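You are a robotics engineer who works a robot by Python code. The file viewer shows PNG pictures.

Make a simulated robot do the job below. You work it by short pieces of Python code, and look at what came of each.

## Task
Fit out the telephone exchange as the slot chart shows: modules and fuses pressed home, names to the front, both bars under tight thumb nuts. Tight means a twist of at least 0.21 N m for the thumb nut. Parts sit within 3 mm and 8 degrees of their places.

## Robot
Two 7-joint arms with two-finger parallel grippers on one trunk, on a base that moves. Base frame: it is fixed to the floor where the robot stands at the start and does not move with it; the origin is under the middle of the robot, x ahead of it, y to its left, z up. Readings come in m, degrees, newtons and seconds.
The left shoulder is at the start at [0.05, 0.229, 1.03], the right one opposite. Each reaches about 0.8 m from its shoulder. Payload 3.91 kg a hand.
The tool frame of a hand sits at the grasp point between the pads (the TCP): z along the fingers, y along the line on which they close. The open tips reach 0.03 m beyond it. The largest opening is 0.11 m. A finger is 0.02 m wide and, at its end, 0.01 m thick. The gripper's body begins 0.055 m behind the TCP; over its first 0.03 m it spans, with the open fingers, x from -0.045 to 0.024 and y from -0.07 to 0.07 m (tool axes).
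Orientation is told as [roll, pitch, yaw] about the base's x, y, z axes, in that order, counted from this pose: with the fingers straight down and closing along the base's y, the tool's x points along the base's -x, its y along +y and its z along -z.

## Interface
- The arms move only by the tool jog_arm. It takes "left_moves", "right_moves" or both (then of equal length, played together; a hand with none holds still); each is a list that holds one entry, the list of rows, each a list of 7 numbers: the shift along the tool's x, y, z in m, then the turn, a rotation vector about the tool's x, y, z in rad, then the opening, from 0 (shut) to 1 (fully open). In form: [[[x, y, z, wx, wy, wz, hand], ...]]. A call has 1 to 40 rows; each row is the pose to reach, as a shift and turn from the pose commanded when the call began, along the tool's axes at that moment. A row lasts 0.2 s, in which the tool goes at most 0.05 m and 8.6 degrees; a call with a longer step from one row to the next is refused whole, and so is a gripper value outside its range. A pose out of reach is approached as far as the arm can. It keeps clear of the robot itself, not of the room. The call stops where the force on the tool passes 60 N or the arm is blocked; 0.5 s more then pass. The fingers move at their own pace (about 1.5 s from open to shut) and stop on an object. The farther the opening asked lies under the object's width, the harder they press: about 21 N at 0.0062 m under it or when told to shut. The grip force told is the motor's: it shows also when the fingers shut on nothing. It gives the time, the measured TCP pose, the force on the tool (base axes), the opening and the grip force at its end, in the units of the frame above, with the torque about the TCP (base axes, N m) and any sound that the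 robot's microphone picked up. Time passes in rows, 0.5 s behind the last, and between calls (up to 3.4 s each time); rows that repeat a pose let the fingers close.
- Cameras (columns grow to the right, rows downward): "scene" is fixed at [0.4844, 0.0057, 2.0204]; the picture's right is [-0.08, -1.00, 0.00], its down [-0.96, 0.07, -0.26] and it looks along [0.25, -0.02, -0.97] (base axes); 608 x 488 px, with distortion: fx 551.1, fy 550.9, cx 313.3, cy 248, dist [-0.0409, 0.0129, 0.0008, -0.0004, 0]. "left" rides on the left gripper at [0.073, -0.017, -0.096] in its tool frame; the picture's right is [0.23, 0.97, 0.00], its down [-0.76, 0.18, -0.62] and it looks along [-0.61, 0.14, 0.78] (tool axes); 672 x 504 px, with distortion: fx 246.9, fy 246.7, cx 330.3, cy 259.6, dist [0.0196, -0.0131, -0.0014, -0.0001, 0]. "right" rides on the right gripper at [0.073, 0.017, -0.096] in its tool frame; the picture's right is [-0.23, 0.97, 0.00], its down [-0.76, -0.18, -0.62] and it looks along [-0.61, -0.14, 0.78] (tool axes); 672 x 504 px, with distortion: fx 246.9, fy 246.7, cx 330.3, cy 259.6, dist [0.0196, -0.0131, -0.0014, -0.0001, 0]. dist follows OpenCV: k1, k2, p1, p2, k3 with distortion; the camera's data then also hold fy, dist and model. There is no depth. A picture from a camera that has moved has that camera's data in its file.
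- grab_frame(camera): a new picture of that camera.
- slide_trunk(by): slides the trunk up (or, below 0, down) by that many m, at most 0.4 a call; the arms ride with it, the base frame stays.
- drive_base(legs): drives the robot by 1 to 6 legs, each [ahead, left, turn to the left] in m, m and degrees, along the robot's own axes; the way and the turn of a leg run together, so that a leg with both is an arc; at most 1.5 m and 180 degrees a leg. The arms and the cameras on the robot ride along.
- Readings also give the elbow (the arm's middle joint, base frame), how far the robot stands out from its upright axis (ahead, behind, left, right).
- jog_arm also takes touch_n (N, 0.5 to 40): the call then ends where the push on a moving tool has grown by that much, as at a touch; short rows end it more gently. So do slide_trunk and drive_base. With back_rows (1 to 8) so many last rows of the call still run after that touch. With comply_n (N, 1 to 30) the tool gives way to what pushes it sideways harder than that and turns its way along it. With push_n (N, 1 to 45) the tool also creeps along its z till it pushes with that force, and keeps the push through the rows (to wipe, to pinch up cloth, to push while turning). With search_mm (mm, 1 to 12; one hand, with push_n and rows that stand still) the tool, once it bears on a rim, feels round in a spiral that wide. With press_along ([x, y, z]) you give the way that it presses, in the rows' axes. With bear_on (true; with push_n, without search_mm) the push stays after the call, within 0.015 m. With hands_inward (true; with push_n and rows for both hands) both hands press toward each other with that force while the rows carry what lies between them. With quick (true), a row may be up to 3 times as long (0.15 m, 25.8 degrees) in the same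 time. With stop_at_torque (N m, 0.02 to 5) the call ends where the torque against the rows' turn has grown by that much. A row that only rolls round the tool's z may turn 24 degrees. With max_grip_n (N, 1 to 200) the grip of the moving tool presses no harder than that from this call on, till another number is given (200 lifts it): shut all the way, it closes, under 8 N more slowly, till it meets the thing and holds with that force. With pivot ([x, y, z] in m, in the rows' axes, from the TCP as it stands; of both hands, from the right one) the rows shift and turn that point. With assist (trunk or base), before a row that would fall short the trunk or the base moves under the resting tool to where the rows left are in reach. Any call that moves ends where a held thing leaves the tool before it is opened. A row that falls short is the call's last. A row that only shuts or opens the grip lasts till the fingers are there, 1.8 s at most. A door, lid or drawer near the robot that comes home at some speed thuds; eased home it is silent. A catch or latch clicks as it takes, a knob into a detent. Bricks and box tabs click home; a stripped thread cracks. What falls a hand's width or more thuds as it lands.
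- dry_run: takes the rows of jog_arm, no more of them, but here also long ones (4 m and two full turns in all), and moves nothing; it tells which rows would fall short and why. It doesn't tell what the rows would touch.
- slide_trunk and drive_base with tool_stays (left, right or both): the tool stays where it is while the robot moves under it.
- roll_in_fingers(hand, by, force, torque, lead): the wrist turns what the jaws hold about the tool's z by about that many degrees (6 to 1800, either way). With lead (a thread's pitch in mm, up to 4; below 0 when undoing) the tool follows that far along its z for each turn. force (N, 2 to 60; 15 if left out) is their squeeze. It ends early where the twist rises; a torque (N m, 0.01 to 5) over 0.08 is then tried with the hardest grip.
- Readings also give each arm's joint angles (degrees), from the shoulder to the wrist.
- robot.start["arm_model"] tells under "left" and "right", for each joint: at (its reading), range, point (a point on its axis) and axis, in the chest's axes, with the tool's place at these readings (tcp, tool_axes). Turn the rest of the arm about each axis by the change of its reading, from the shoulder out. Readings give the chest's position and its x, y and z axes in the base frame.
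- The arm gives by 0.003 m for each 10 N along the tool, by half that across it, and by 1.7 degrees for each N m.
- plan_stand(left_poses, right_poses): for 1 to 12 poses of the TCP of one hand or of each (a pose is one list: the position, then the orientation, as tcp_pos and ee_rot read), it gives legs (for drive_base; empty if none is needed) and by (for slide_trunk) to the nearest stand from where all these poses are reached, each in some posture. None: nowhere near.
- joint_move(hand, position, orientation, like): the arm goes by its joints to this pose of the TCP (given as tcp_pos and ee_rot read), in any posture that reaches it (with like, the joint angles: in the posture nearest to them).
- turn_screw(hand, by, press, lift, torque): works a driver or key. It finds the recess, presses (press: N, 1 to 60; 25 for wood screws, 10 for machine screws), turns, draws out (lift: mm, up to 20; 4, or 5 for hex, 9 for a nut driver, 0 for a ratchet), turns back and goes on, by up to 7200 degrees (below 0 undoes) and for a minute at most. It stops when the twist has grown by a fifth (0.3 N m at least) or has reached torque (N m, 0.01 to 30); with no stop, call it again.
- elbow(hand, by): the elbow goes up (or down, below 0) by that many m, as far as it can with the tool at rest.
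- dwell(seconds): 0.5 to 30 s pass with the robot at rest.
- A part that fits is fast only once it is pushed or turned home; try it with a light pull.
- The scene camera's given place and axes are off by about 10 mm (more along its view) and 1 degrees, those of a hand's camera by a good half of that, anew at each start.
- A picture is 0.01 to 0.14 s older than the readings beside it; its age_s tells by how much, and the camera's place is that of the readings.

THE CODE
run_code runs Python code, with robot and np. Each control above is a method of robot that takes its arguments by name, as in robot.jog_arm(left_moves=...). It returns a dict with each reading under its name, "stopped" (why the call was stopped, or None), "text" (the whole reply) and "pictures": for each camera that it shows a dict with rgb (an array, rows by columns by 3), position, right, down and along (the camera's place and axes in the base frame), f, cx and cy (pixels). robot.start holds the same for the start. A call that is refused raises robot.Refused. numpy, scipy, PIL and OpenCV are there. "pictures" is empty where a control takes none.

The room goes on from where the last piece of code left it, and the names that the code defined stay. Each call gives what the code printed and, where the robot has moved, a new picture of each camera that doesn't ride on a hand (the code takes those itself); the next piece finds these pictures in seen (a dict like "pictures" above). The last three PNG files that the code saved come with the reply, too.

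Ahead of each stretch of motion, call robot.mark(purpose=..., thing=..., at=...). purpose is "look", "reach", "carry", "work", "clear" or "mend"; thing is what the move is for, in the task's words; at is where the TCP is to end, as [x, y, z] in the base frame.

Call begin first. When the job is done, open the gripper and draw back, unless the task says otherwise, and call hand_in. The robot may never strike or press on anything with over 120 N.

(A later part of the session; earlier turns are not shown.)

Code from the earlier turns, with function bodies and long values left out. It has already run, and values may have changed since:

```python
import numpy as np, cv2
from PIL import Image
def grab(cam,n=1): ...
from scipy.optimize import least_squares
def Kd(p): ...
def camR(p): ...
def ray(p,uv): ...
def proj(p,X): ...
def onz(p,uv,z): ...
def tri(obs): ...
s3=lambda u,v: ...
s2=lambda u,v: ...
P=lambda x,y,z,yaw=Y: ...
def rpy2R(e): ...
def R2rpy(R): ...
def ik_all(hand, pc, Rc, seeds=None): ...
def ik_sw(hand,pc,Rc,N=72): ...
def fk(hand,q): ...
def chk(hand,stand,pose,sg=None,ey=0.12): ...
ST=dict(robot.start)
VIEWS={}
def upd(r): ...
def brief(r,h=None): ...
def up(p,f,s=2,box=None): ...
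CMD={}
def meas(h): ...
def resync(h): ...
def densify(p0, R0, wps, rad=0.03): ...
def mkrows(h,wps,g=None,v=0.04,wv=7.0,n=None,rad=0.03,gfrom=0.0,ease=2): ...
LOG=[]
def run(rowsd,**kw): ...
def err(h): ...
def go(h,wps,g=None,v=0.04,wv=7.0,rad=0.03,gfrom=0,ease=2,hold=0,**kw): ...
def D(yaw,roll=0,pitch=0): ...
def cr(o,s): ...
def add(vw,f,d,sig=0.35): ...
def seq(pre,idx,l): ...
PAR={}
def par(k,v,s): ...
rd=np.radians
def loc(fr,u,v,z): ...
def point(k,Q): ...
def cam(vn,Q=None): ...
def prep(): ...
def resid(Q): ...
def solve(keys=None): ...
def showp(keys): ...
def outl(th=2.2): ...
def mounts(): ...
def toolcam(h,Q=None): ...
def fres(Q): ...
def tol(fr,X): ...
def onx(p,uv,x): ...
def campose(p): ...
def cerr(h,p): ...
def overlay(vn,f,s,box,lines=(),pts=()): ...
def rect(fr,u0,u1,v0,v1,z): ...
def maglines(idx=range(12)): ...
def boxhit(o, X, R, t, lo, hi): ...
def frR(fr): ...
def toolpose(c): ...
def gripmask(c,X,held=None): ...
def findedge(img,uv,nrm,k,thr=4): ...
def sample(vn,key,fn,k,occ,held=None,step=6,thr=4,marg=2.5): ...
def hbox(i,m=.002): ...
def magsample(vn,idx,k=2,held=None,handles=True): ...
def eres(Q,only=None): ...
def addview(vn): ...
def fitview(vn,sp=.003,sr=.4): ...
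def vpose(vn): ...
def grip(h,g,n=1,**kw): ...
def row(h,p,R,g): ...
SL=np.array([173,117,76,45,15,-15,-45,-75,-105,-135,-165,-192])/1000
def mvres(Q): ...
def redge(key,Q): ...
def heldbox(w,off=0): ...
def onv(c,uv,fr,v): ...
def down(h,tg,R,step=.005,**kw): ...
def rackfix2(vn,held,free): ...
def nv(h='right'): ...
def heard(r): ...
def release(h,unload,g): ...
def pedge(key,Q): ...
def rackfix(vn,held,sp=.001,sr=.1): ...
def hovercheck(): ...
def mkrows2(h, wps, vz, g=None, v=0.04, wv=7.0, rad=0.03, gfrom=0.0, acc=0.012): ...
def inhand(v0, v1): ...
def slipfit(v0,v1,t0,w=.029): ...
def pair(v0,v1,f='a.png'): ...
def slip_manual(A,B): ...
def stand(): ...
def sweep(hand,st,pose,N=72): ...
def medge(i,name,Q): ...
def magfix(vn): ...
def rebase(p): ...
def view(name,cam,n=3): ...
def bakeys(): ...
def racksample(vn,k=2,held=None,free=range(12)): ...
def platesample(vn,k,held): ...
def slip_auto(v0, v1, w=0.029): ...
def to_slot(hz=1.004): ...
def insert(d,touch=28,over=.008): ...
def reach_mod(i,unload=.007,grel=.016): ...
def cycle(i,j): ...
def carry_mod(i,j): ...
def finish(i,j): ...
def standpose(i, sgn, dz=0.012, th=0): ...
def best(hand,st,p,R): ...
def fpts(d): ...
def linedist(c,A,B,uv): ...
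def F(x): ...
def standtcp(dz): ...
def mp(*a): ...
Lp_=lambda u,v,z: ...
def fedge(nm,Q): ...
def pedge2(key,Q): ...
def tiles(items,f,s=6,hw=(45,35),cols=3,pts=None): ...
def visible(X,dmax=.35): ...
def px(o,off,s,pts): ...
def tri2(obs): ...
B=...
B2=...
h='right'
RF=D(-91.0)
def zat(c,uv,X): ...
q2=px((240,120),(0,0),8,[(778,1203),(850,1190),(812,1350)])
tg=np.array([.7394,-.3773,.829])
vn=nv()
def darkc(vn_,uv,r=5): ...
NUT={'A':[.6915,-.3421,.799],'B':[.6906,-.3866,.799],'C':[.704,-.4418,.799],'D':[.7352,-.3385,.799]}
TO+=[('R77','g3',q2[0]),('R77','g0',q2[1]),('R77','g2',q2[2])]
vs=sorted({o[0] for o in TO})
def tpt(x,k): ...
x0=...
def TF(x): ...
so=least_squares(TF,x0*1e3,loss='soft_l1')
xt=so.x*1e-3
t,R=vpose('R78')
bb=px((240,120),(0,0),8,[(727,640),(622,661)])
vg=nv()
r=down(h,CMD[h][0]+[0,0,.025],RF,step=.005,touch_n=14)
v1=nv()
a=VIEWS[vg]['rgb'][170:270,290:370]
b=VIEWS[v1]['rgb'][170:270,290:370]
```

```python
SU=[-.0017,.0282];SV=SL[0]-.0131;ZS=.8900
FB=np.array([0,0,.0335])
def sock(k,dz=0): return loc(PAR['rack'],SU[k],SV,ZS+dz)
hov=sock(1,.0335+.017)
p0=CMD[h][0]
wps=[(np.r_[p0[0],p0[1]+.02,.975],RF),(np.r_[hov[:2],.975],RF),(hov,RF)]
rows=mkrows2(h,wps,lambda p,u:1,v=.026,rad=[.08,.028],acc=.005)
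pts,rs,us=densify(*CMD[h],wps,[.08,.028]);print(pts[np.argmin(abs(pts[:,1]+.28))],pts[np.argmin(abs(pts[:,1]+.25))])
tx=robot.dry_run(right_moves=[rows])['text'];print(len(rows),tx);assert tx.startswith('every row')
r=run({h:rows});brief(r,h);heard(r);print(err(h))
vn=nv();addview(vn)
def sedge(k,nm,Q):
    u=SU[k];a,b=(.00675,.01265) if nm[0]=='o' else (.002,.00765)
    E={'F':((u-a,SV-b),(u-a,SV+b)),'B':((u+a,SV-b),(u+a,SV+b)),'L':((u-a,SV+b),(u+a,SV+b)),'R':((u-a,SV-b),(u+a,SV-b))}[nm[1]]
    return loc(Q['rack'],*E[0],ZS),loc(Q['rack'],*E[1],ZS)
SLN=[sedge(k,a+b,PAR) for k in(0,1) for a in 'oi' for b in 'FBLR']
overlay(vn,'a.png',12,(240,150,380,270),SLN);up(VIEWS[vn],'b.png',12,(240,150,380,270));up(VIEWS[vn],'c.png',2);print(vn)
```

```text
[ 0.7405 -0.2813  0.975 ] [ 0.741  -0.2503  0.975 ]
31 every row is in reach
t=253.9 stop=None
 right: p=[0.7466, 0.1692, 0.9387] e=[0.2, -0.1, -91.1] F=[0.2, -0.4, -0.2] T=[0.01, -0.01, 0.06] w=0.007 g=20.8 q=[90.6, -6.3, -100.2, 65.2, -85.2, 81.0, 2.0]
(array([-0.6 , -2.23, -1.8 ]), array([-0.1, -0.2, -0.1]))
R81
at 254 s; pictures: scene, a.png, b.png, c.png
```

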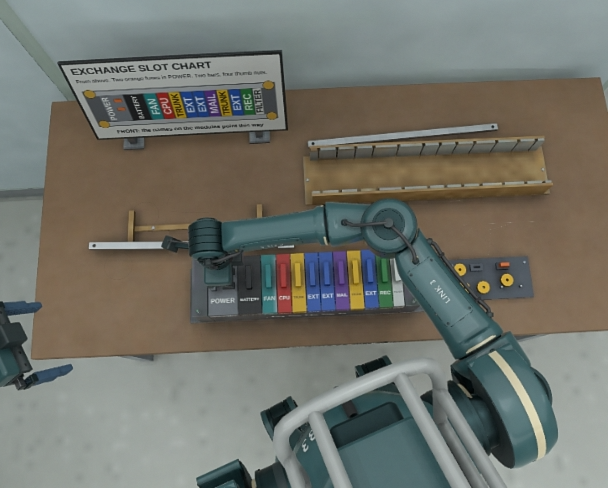

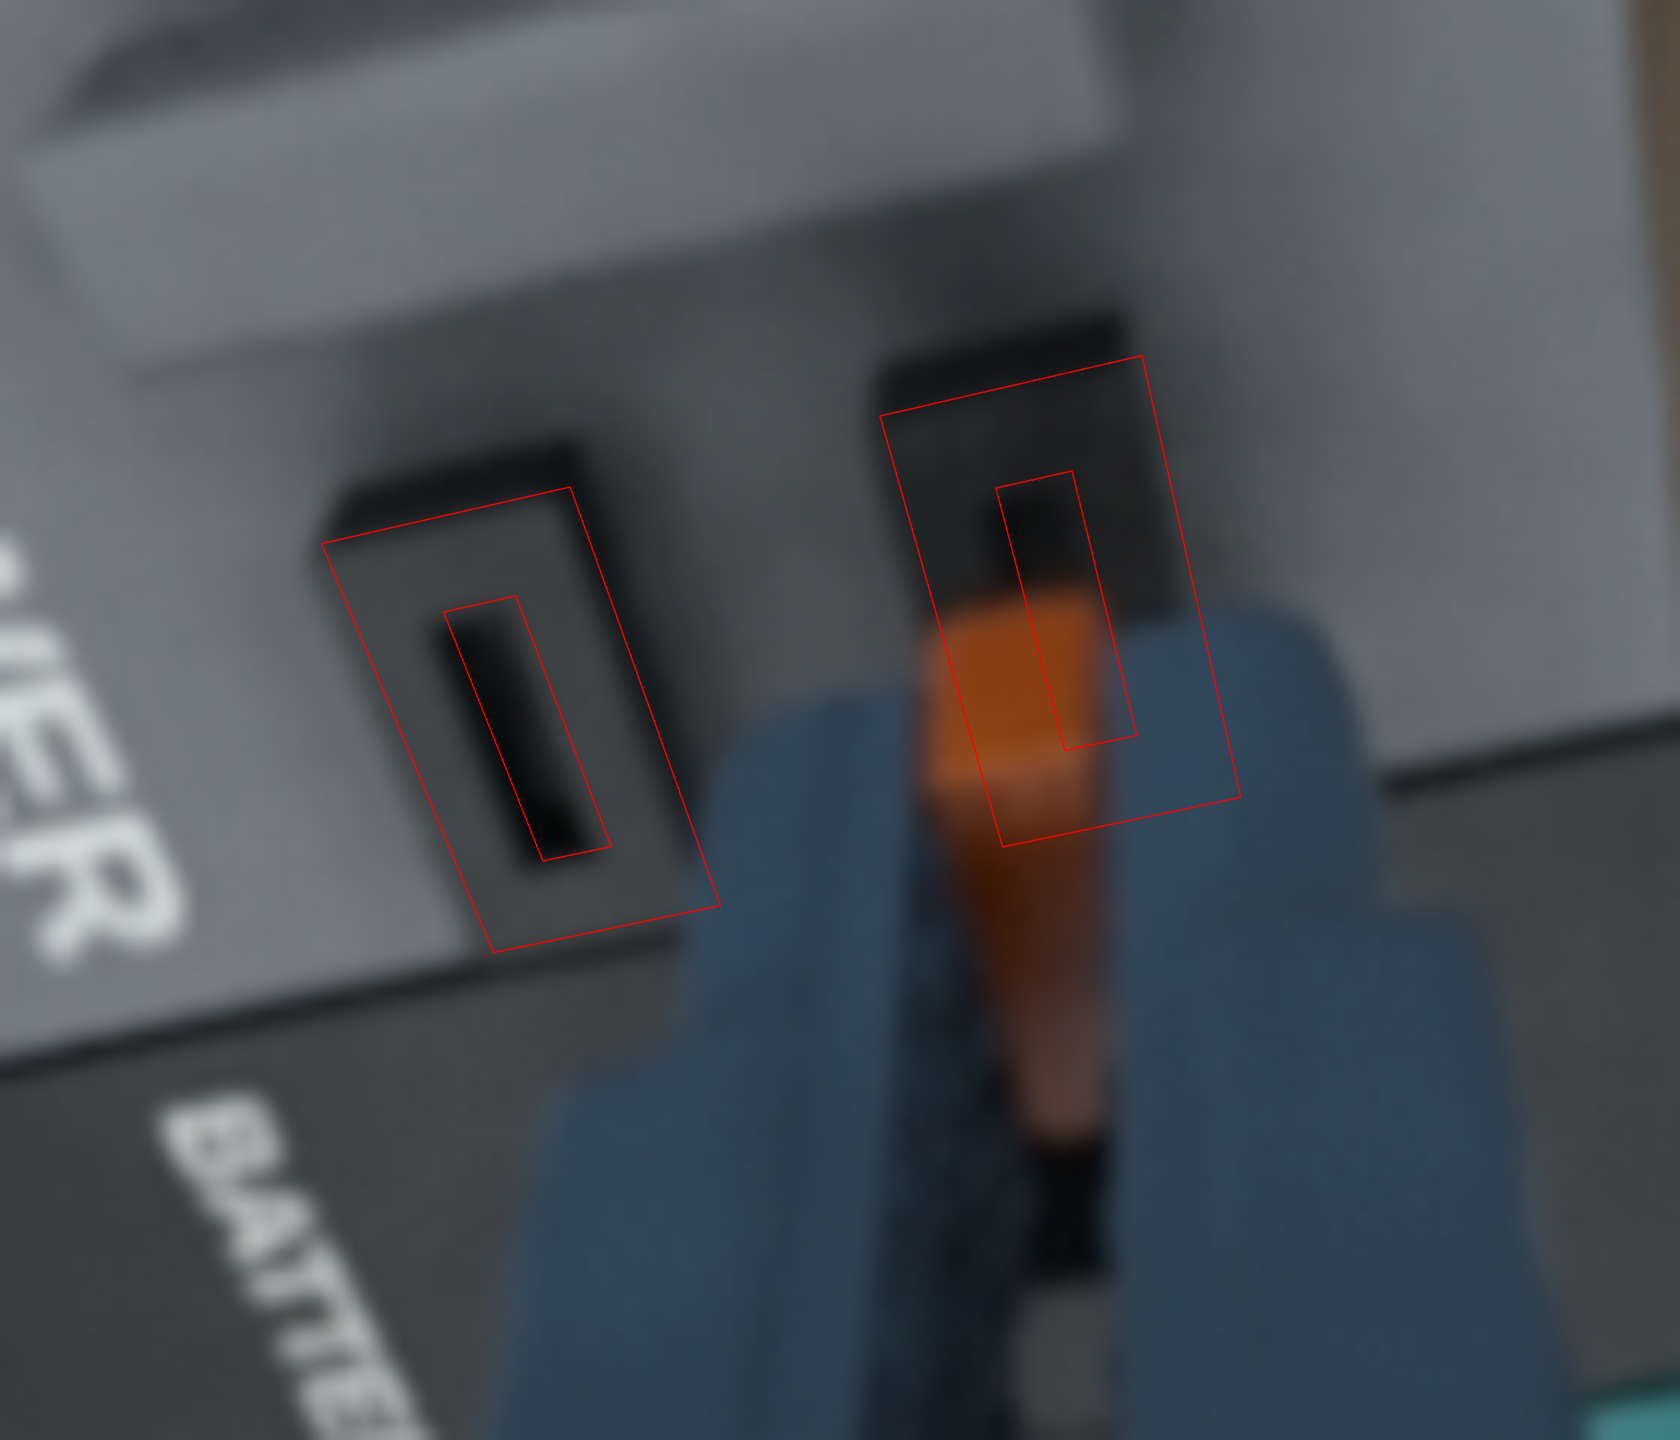

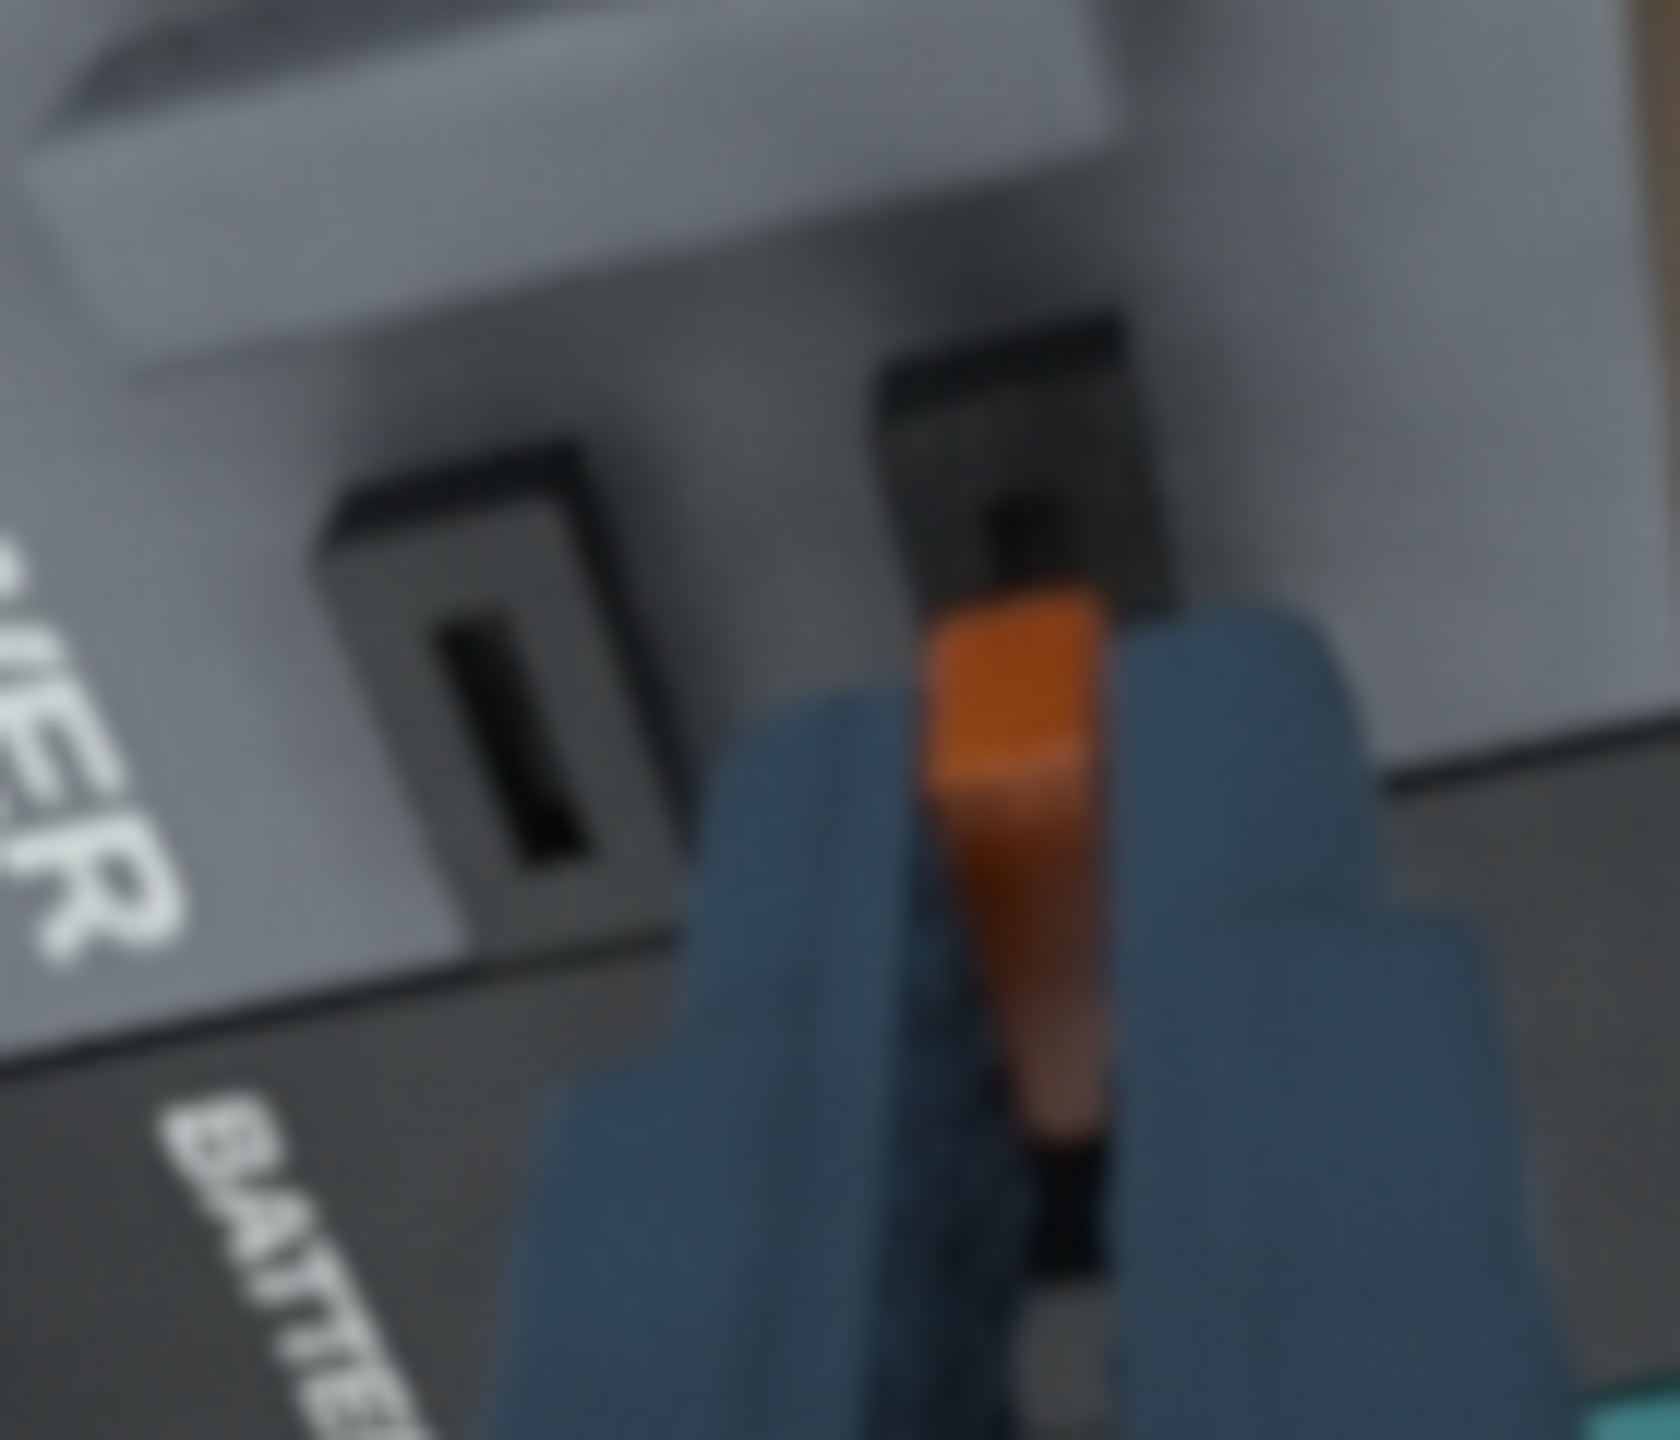

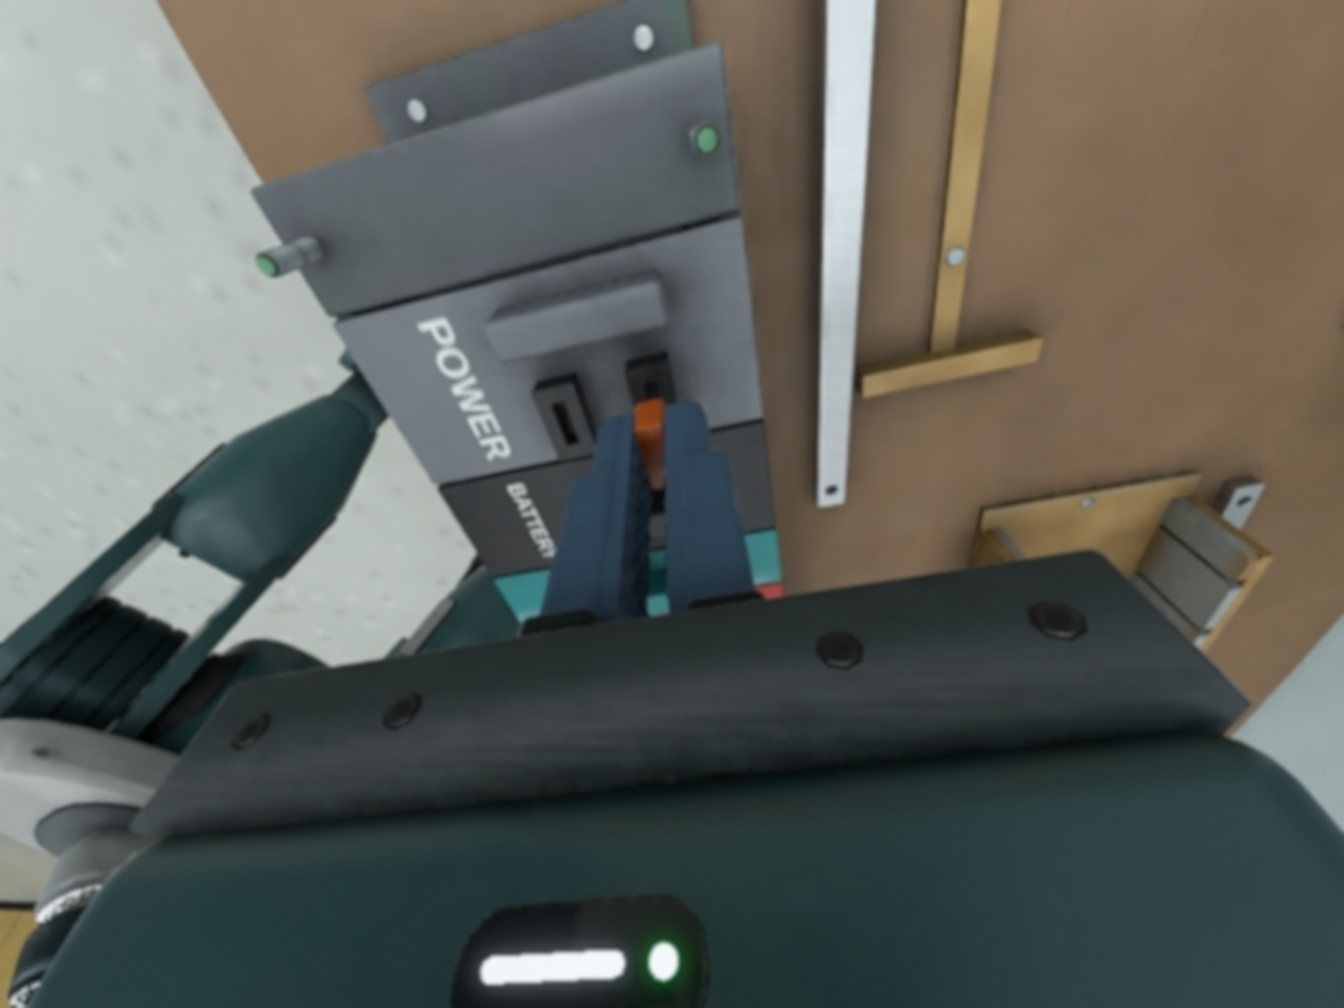

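```python
def fitpts(vn_,pairs,sp=.002,sr=.1,sig=.35):
    addview(vn_);k='v_'+vn_;s=np.array([sp]*3+[rd(sr)]*3);X=np.array([p[0] for p in pairs]);U=np.array([p[1] for p in pairs])
    def F(x):
        Q=dict(PAR);Q[k]=x*1e-3;return np.r_[((proj(cam(vn_,Q),X)-U)/sig).ravel(),x*1e-3/s]
    r_=least_squares(F,PAR[k]*1e3,loss='soft_l1');PAR[k]=r_.x*1e-3
    return np.round(PAR[k][:3]*1e3,2),np.round(np.degrees(PAR[k][3:]),2),np.round(r_.fun[:-6].reshape(-1,2)*sig,1).tolist()
sk=lambda k,a,b:loc(PAR['rack'],SU[k]+a,SV+b,ZS)
U=px((240,150),(0,0),12,[(428,624),(506,606),(598,856),(523,874),(308,562),(552,498),(474,966),(872,428),(1128,366),(980,504),(1060,484)])
X=[sk(0,-.002,.00765),sk(0,.002,.00765),sk(0,.002,-.00765),sk(0,-.002,-.00765),sk(0,-.00675,.01265),sk(0,.00675,.01265),sk(0,-.00675,-.01265),sk(1,-.00675,.01265),sk(1,.00675,.01265),sk(1,-.002,.00765),sk(1,.002,.00765)]
print(fitpts('R81',list(zip(X,U))))
t,R=vpose('R81');print('fuse bottom off',(tol(PAR['rack'],t+R@FB)[0]-[SU[1],SV,ZS])*1000,'true-cmd',(t-CMD[h][0])*1000)
print([(proj(cam('R81'),point(k,PAR))[0],u) for k,u in zip(('stFL','stBL'),px((0,0),(0,0),2,[(266,265),(706,140)]))])
# holder
for v_ in('R79','R80'):
    c=cam(v_);prs=[]
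    for k in 'ABD':
        uv=proj(c,tpt(xt,k))[0];o=darkc(v_,uv,int(.0075*247/np.linalg.norm(tpt(xt,k)-c['position'])))
        if o is not None: prs.append((tpt(xt,k),o))
    print(v_,fitpts(v_,prs,.001))
H=px((290,170),(960,0),12,[(1240,142),(1530,72),(1365,228),(1450,208),(1245,92),(1522,22)])
for z in(.791,.7955): print(z,onz(cam('R80'),np.array(H[:4]),z))
print(onz(cam('R80'),np.array(H[4:]),.783))
Q=dict(PAR);Q['v_R75']=xt[23:29];Q['v_R63']=xt[17:23]
H75=px((497,37),(0,0),10,[(120,180),(97,375),(422,105),(82,185),(50,372)])
for z in(.791,.7955):print(z,onz(cam('R75',Q),np.array(H75[:3]),z))
print(onz(cam('R75',Q),np.array(H75[3:]),.783))
tc_=toolcam('right');t79,R79=vpose('R79')
FN=px((240,150),(0,0),12,[(925,632),(1098,588),(925,787),(1092,750),(1060,1143)])
for uv in FN:
    d=ray(tc_,uv);o=tc_['position'];print([np.round((o+d*(z-o[2])/d[2])*1000,1) for z in((.0335,.0365) if uv[1]<205 else (.0186,.0216))])
```

```text
(array([ 0.71,  0.12, -0.92]), array([ 0.  , -0.01,  0.02]), [[0.0, 0.0], [-0.4, 0.2], [-0.1, 0.3], [0.5, -0.0], [-0.2, -0.5], [0.2, 0.1], [0.4, -0.1], [-0.5, 0.0], [0.0, 0.2], [0.2, -0.3], [-0.1, -0.1]])
fuse bottom off [ 0.2642 -2.1632 14.2792] true-cmd [ 0.1068 -2.108  -2.7211]
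[(array([131.2083, 132.2135]), array([132.75, 132.25])), (array([352.6364,  68.4544]), array([352.75,  69.75]))]
R79 (array([0.05, 0.41, 0.93]), array([0.  , 0.01, 0.01]), [[-0.1, 0.1], [0.1, 0.1], [0.0, -0.1]])
R80 (array([-0.24, -0.12, -0.13]), array([-0.  , -0.  ,  0.01]), [[-0.0, -0.1], [0.1, 0.0], [-0.1, 0.1]])
0.791 [[ 0.731  -0.3655  0.791 ]
 [ 0.7473 -0.3656  0.791 ]
 [ 0.7364 -0.3718  0.791 ]
 [ 0.7413 -0.3719  0.791 ]]
0.7955 [[ 0.7318 -0.3638  0.7955]
 [ 0.7475 -0.364   0.7955]
 [ 0.7369 -0.37    0.7955]
 [ 0.7417 -0.3701  0.7955]]
[[ 0.7309 -0.3657  0.783 ]
 [ 0.747  -0.3657  0.783 ]]
0.791 [[ 0.7468 -0.3658  0.791 ]
 [ 0.731  -0.3663  0.791 ]
 [ 0.7461 -0.3931  0.791 ]]
0.7955 [[ 0.7473 -0.3633  0.7955]
 [ 0.7318 -0.3638  0.7955]
 [ 0.7467 -0.3903  0.7955]]
[[ 0.7462 -0.3665  0.783 ]
 [ 0.731  -0.3659  0.783 ]]
[array([10. , -4.7, 33.5]), array([ 8.6, -5.2, 36.5])]
[array([10.3,  3.8, 33.5]), array([ 9. ,  3.5, 36.5])]
[array([ 9.8, -4.2, 18.6]), array([ 8.2, -4.7, 21.6])]
[array([ 9.9,  3.3, 18.6]), array([ 8.3,  3. , 21.6])]
[array([-10. ,  -2.8,  18.6]), array([-12. ,  -3.3,  21.6])]
at 254 s; pictures: none, as the robot has not moved
```

```python
FB=np.array([-.0016,-.0005,.0373])
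def sockfit(vn_,free=(0,),own=1,ks=(3,2)):
    addview(vn_)
    held=([-.014,-.006,.015],[.012,.006,.039])
    for kk in ks:
        for k in(0,1):
            for nm in(['iF','iB','iL','iR','oF','oL'] if k in free and k!=own else ['oF','oB','iL'] if k==own else ['oF','oL']):
                sample(vn_,('s',k,nm),lambda Q,k=k,nm=nm:sedge(k,nm,Q),kk,[],held,step=5,thr=2,marg=1.5)
        o=fitview(vn_,.0015,.08)
    t,R=vpose(vn_);d=tol(PAR['rack'],t+R@FB)[0]-[SU[own],SV,ZS]
    print(vn_,'fuse bottom off',np.round(d*1000,2),o[0],o[2:],'true-cmd',np.round((t-CMD[h][0])*1000,2));return d
old=PAR['v_R81'].copy();d=sockfit('R81');PAR['v_R81']=old
tg=CMD[h][0]+[.0003,.0037,0]
r=run({h:[row(h,tg,RF,0.)]});brief(r,h)
vn=nv();d=sockfit(vn);overlay(vn,'a.png',12,(240,150,380,270),SLN)
```

```text
R81 fuse bottom off [-0.41 -4.14  9.57] [ 0.5192 -0.2497 -1.8299] (np.float64(0.5161755020189452), 23) true-cmd [-0.08 -2.48 -3.63]
t=254.4 stop=None
 right: p=[0.7481, 0.1752, 0.9389] e=[0.2, -0.2, -91.1] F=[0.4, -0.4, 0.1] T=[0.01, 0.03, -0.02] w=0.007 g=20.9 q=[90.5, -7.1, -100.2, 63.7, -85.1, 81.2, 1.4]
R82 fuse bottom off [ 0.05 -0.19  9.86] [-0.4426 -2.2427 -1.7403] (np.float64(0.6497291000347707), 18) true-cmd [ 0.15 -2.17 -3.34]
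at 254 s; pictures: scene, a.png
```

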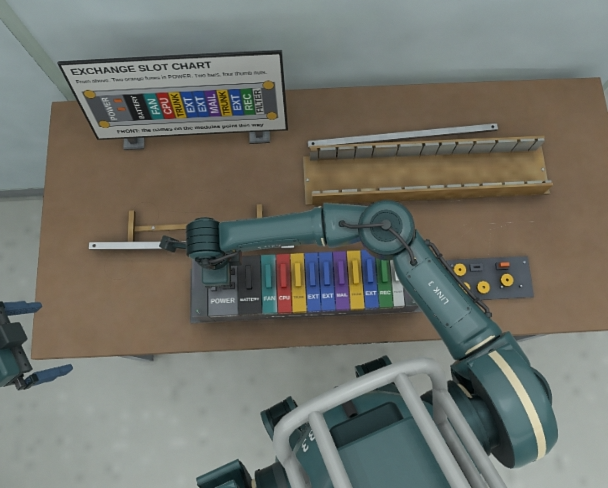

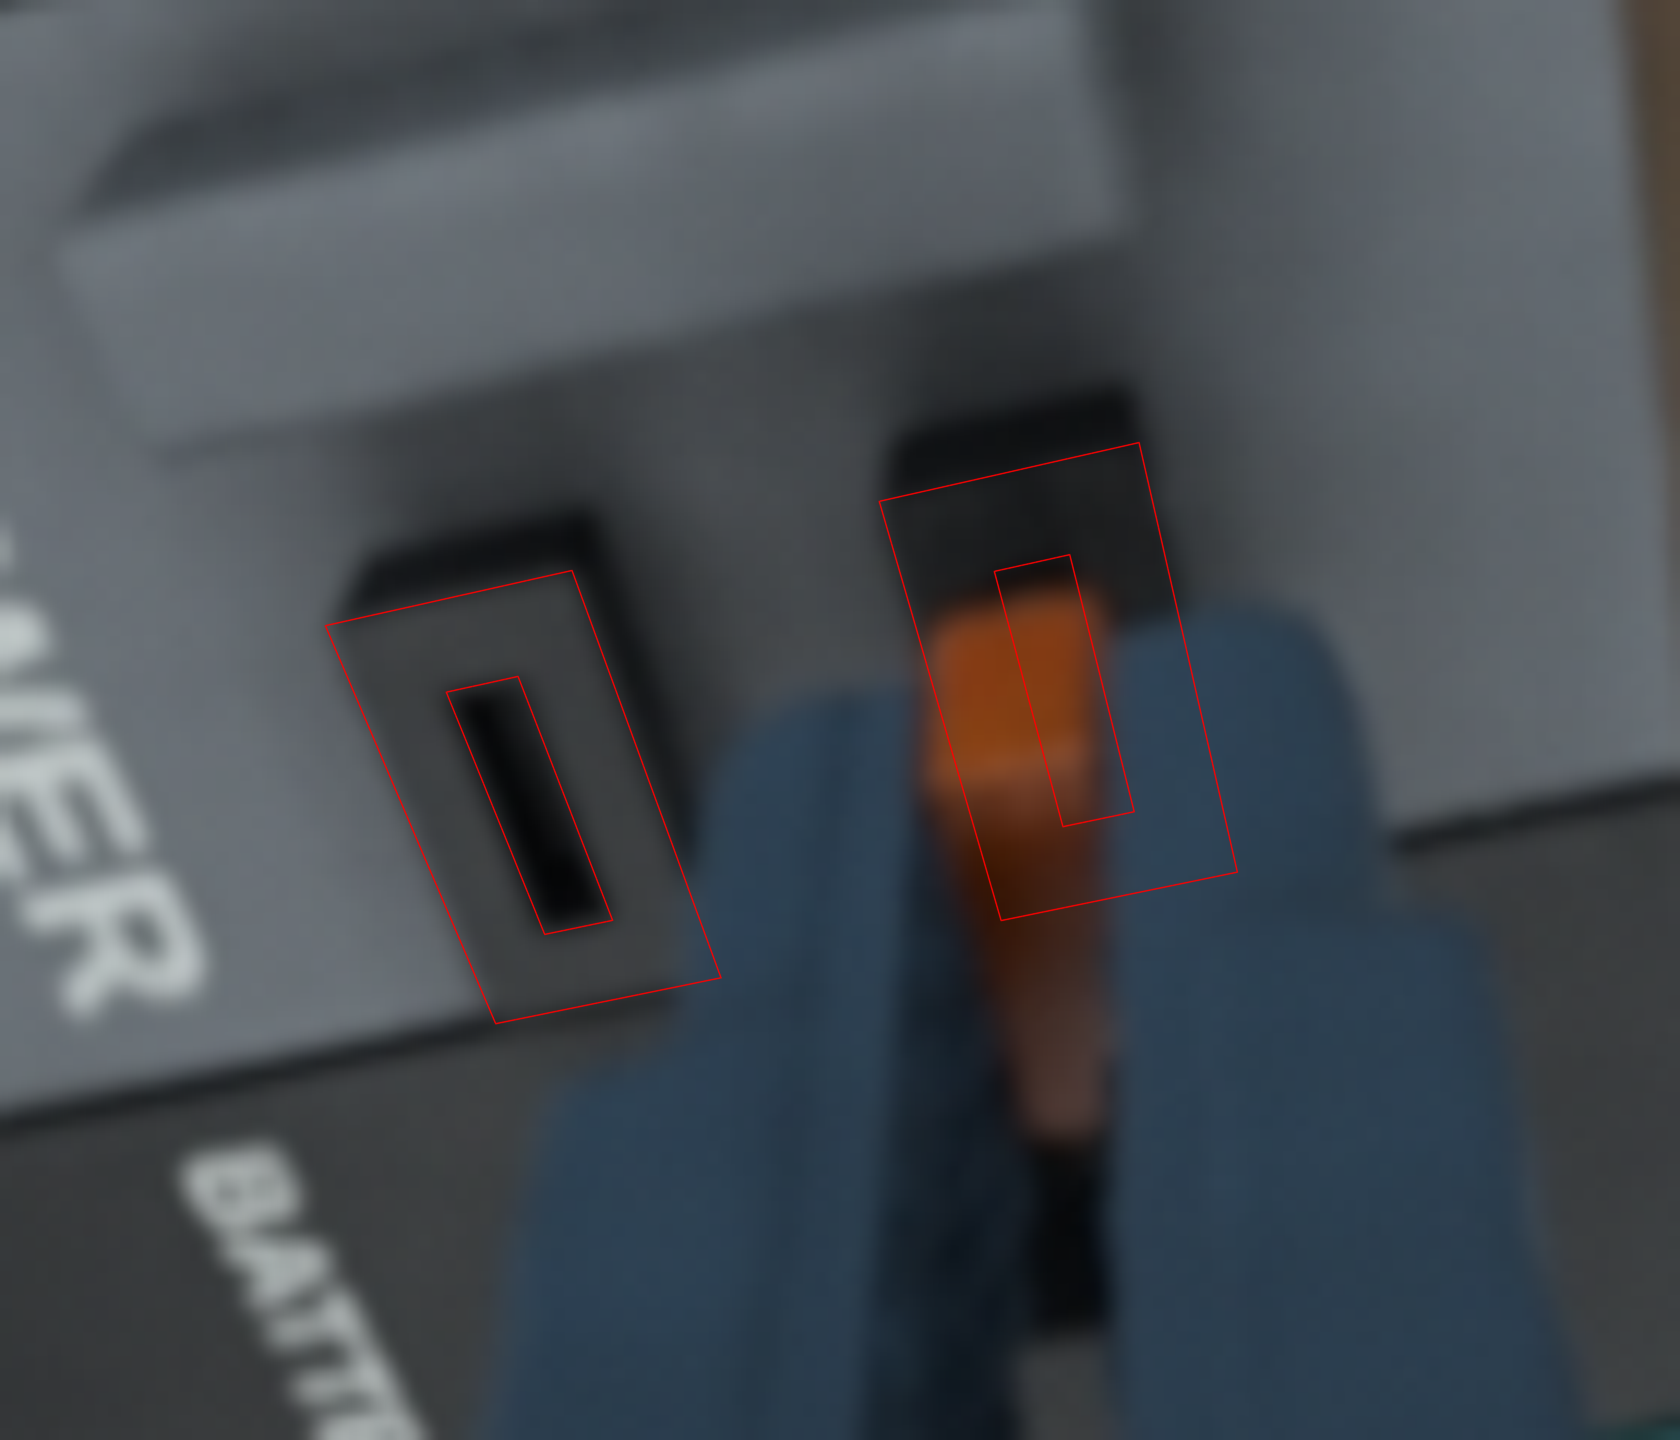

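```python
tg=CMD[h][0]+[0,0,-.0165]
robot.mark(purpose='work',thing='first fuse',at=[float(tg[0]),float(tg[1]),ZS+.0373])
r=down(h,tg,RF,step=.0025,touch_n=14)
vn=nv();d=sockfit(vn);overlay(vn,'a.png',12,(240,170,380,290),SLN)
```

```text
t=256.4 stop=stopped in row 7 (right hand): the force on the tool changed by as much as was asked; the commanded pose now lies on the row's line, as far along as the tool got
 right: p=[0.7477, 0.1749, 0.932] e=[0.3, 0.0, -91.1] F=[0.0, -0.1, 3.2] T=[-0.03, 0.0, 0.0] w=0.007 g=21.2 q=[89.8, -7.6, -100.5, 63.1, -85.5, 80.6, 1.4]
 meas-cmd [ 0.2  -0.23  0.96] [-0.01 -0.3  -0.1 ]
R83 fuse bottom off [0.15 1.93 4.27] [ 0.0218  0.0509 -0.4283] (np.float64(0.46509174038554385), 13) true-cmd [ 0.22 -0.18  0.53]
at 256 s; pictures: scene, a.png
```

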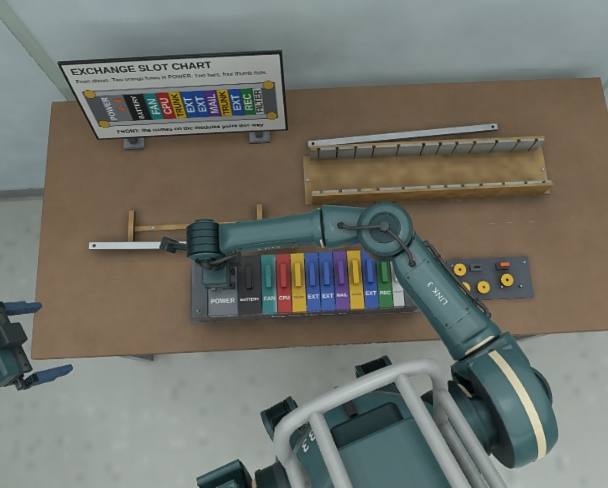

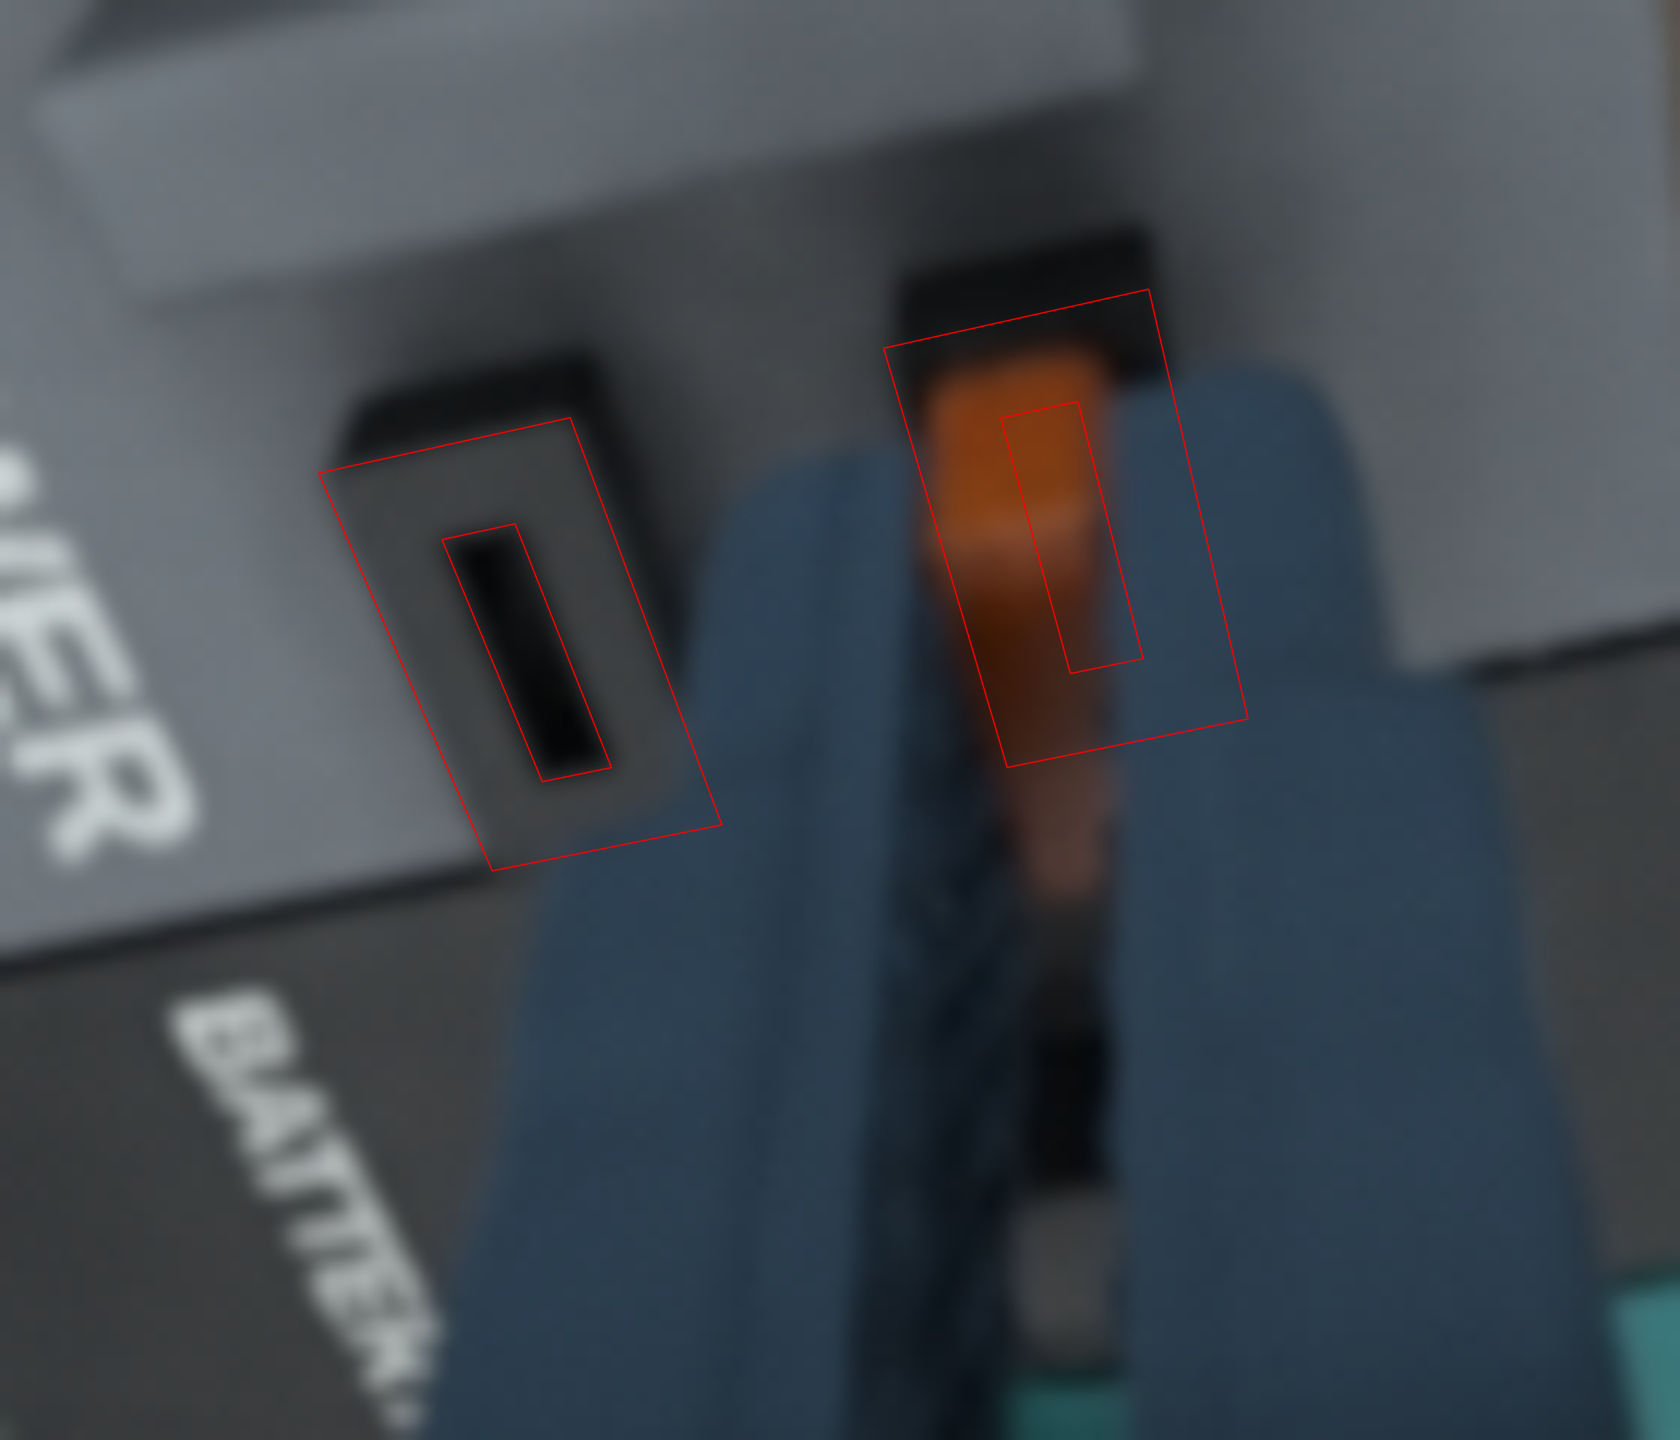

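```python
view('L10','left',5);tiles([('L10',sock(1,.01)),('L9',sock(1,.01))],'a.png',s=18,hw=(26,26),cols=2)
t,R=vpose('R83')
c=proj(cam('L10'),sock(1,.01))[0];b_=(int(c[0]-26),int(c[1]-26),int(c[0]+26),int(c[1]+26))
fb=lambda x,y,z:t+R@(FB+[x,y,z])
overlay('L10','b.png',24,b_,SLN+[(fb(.01,-.0036,0),fb(.01,.0036,0)),(fb(.01,-.0036,0),fb(-.01,-.0036,0)),(fb(.01,-.0036,0),fb(.01,-.0036,-.015))])
print(LOG[-1],ST['right_force'])
print(r['text'])
```

```text
L10 (281, 204, 333, 256)
L9 (281, 204, 333, 256)
(256.4, 'right', (array([0.7477, 0.1749, 0.932 ]), array([[ 0.0192,  0.9998,  0.0052],
       [ 0.9998, -0.0192, -0.0001],
       [ 0.    ,  0.0052, -1.    ]])), (array([0.7477, 0.1749, 0.932 ]), array([[ 0.0192,  0.9998,  0.0052],
       [ 0.9998, -0.0192, -0.0001],
       [ 0.    ,  0.0052, -1.    ]])), [0.0, -0.1, 3.2]) [0.0, -0.1, 3.2]
t: 256.4
left_tcp_pos: [0.5984, 0.4494, 1.1179]
left_ee_rot: [0.0, -25.1, -62.0]
left_force: [1.8, 0.4, -0.6]
left_wrist_torque: [0.02, 0.01, 0.01]
left_width: 0.1101
left_grasp_force: 0.0
left_joint angles: [100.4, 77.3, -81.3, 88.1, 115.8, -99.2, -64.7]
left_elbow: [0.2858, 0.4574, 1.1937]
right_tcp_pos: [0.7477, 0.1749, 0.932]
right_ee_rot: [0.3, 0.0, -91.1]
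right_force: [0.0, -0.1, 3.2]
right_wrist_torque: [-0.03, 0.0, 0.0]
right_width: 0.007
right_grasp_force: 21.2
right_joint angles: [89.8, -7.6, -100.5, 63.1, -85.5, 80.6, 1.4]
right_elbow: [0.7276, -0.119, 1.1674]
right joints allow a turn about the tool's z of: [170.0, -170.0]
trunk travel left (down, up): [-0.394, 0.109]
robot x, y, heading: [0.3376, -0.0817, 20.0]
stands out: [0.54, 0.295, 0.58, 0.295]
chest position: [0.3378, -0.0816, 1.1734]
chest axes: [[0.9402, 0.3407, 0.0003], [-0.3407, 0.9402, 0.0002], [-0.0002, -0.0002, 1.0]]
stopped in row 7 (right hand): the force on the tool changed by as much as was asked; the commanded pose now lies on the row's line, as far along as the tool got
at 256 s; pictures: a.png, b.png
```

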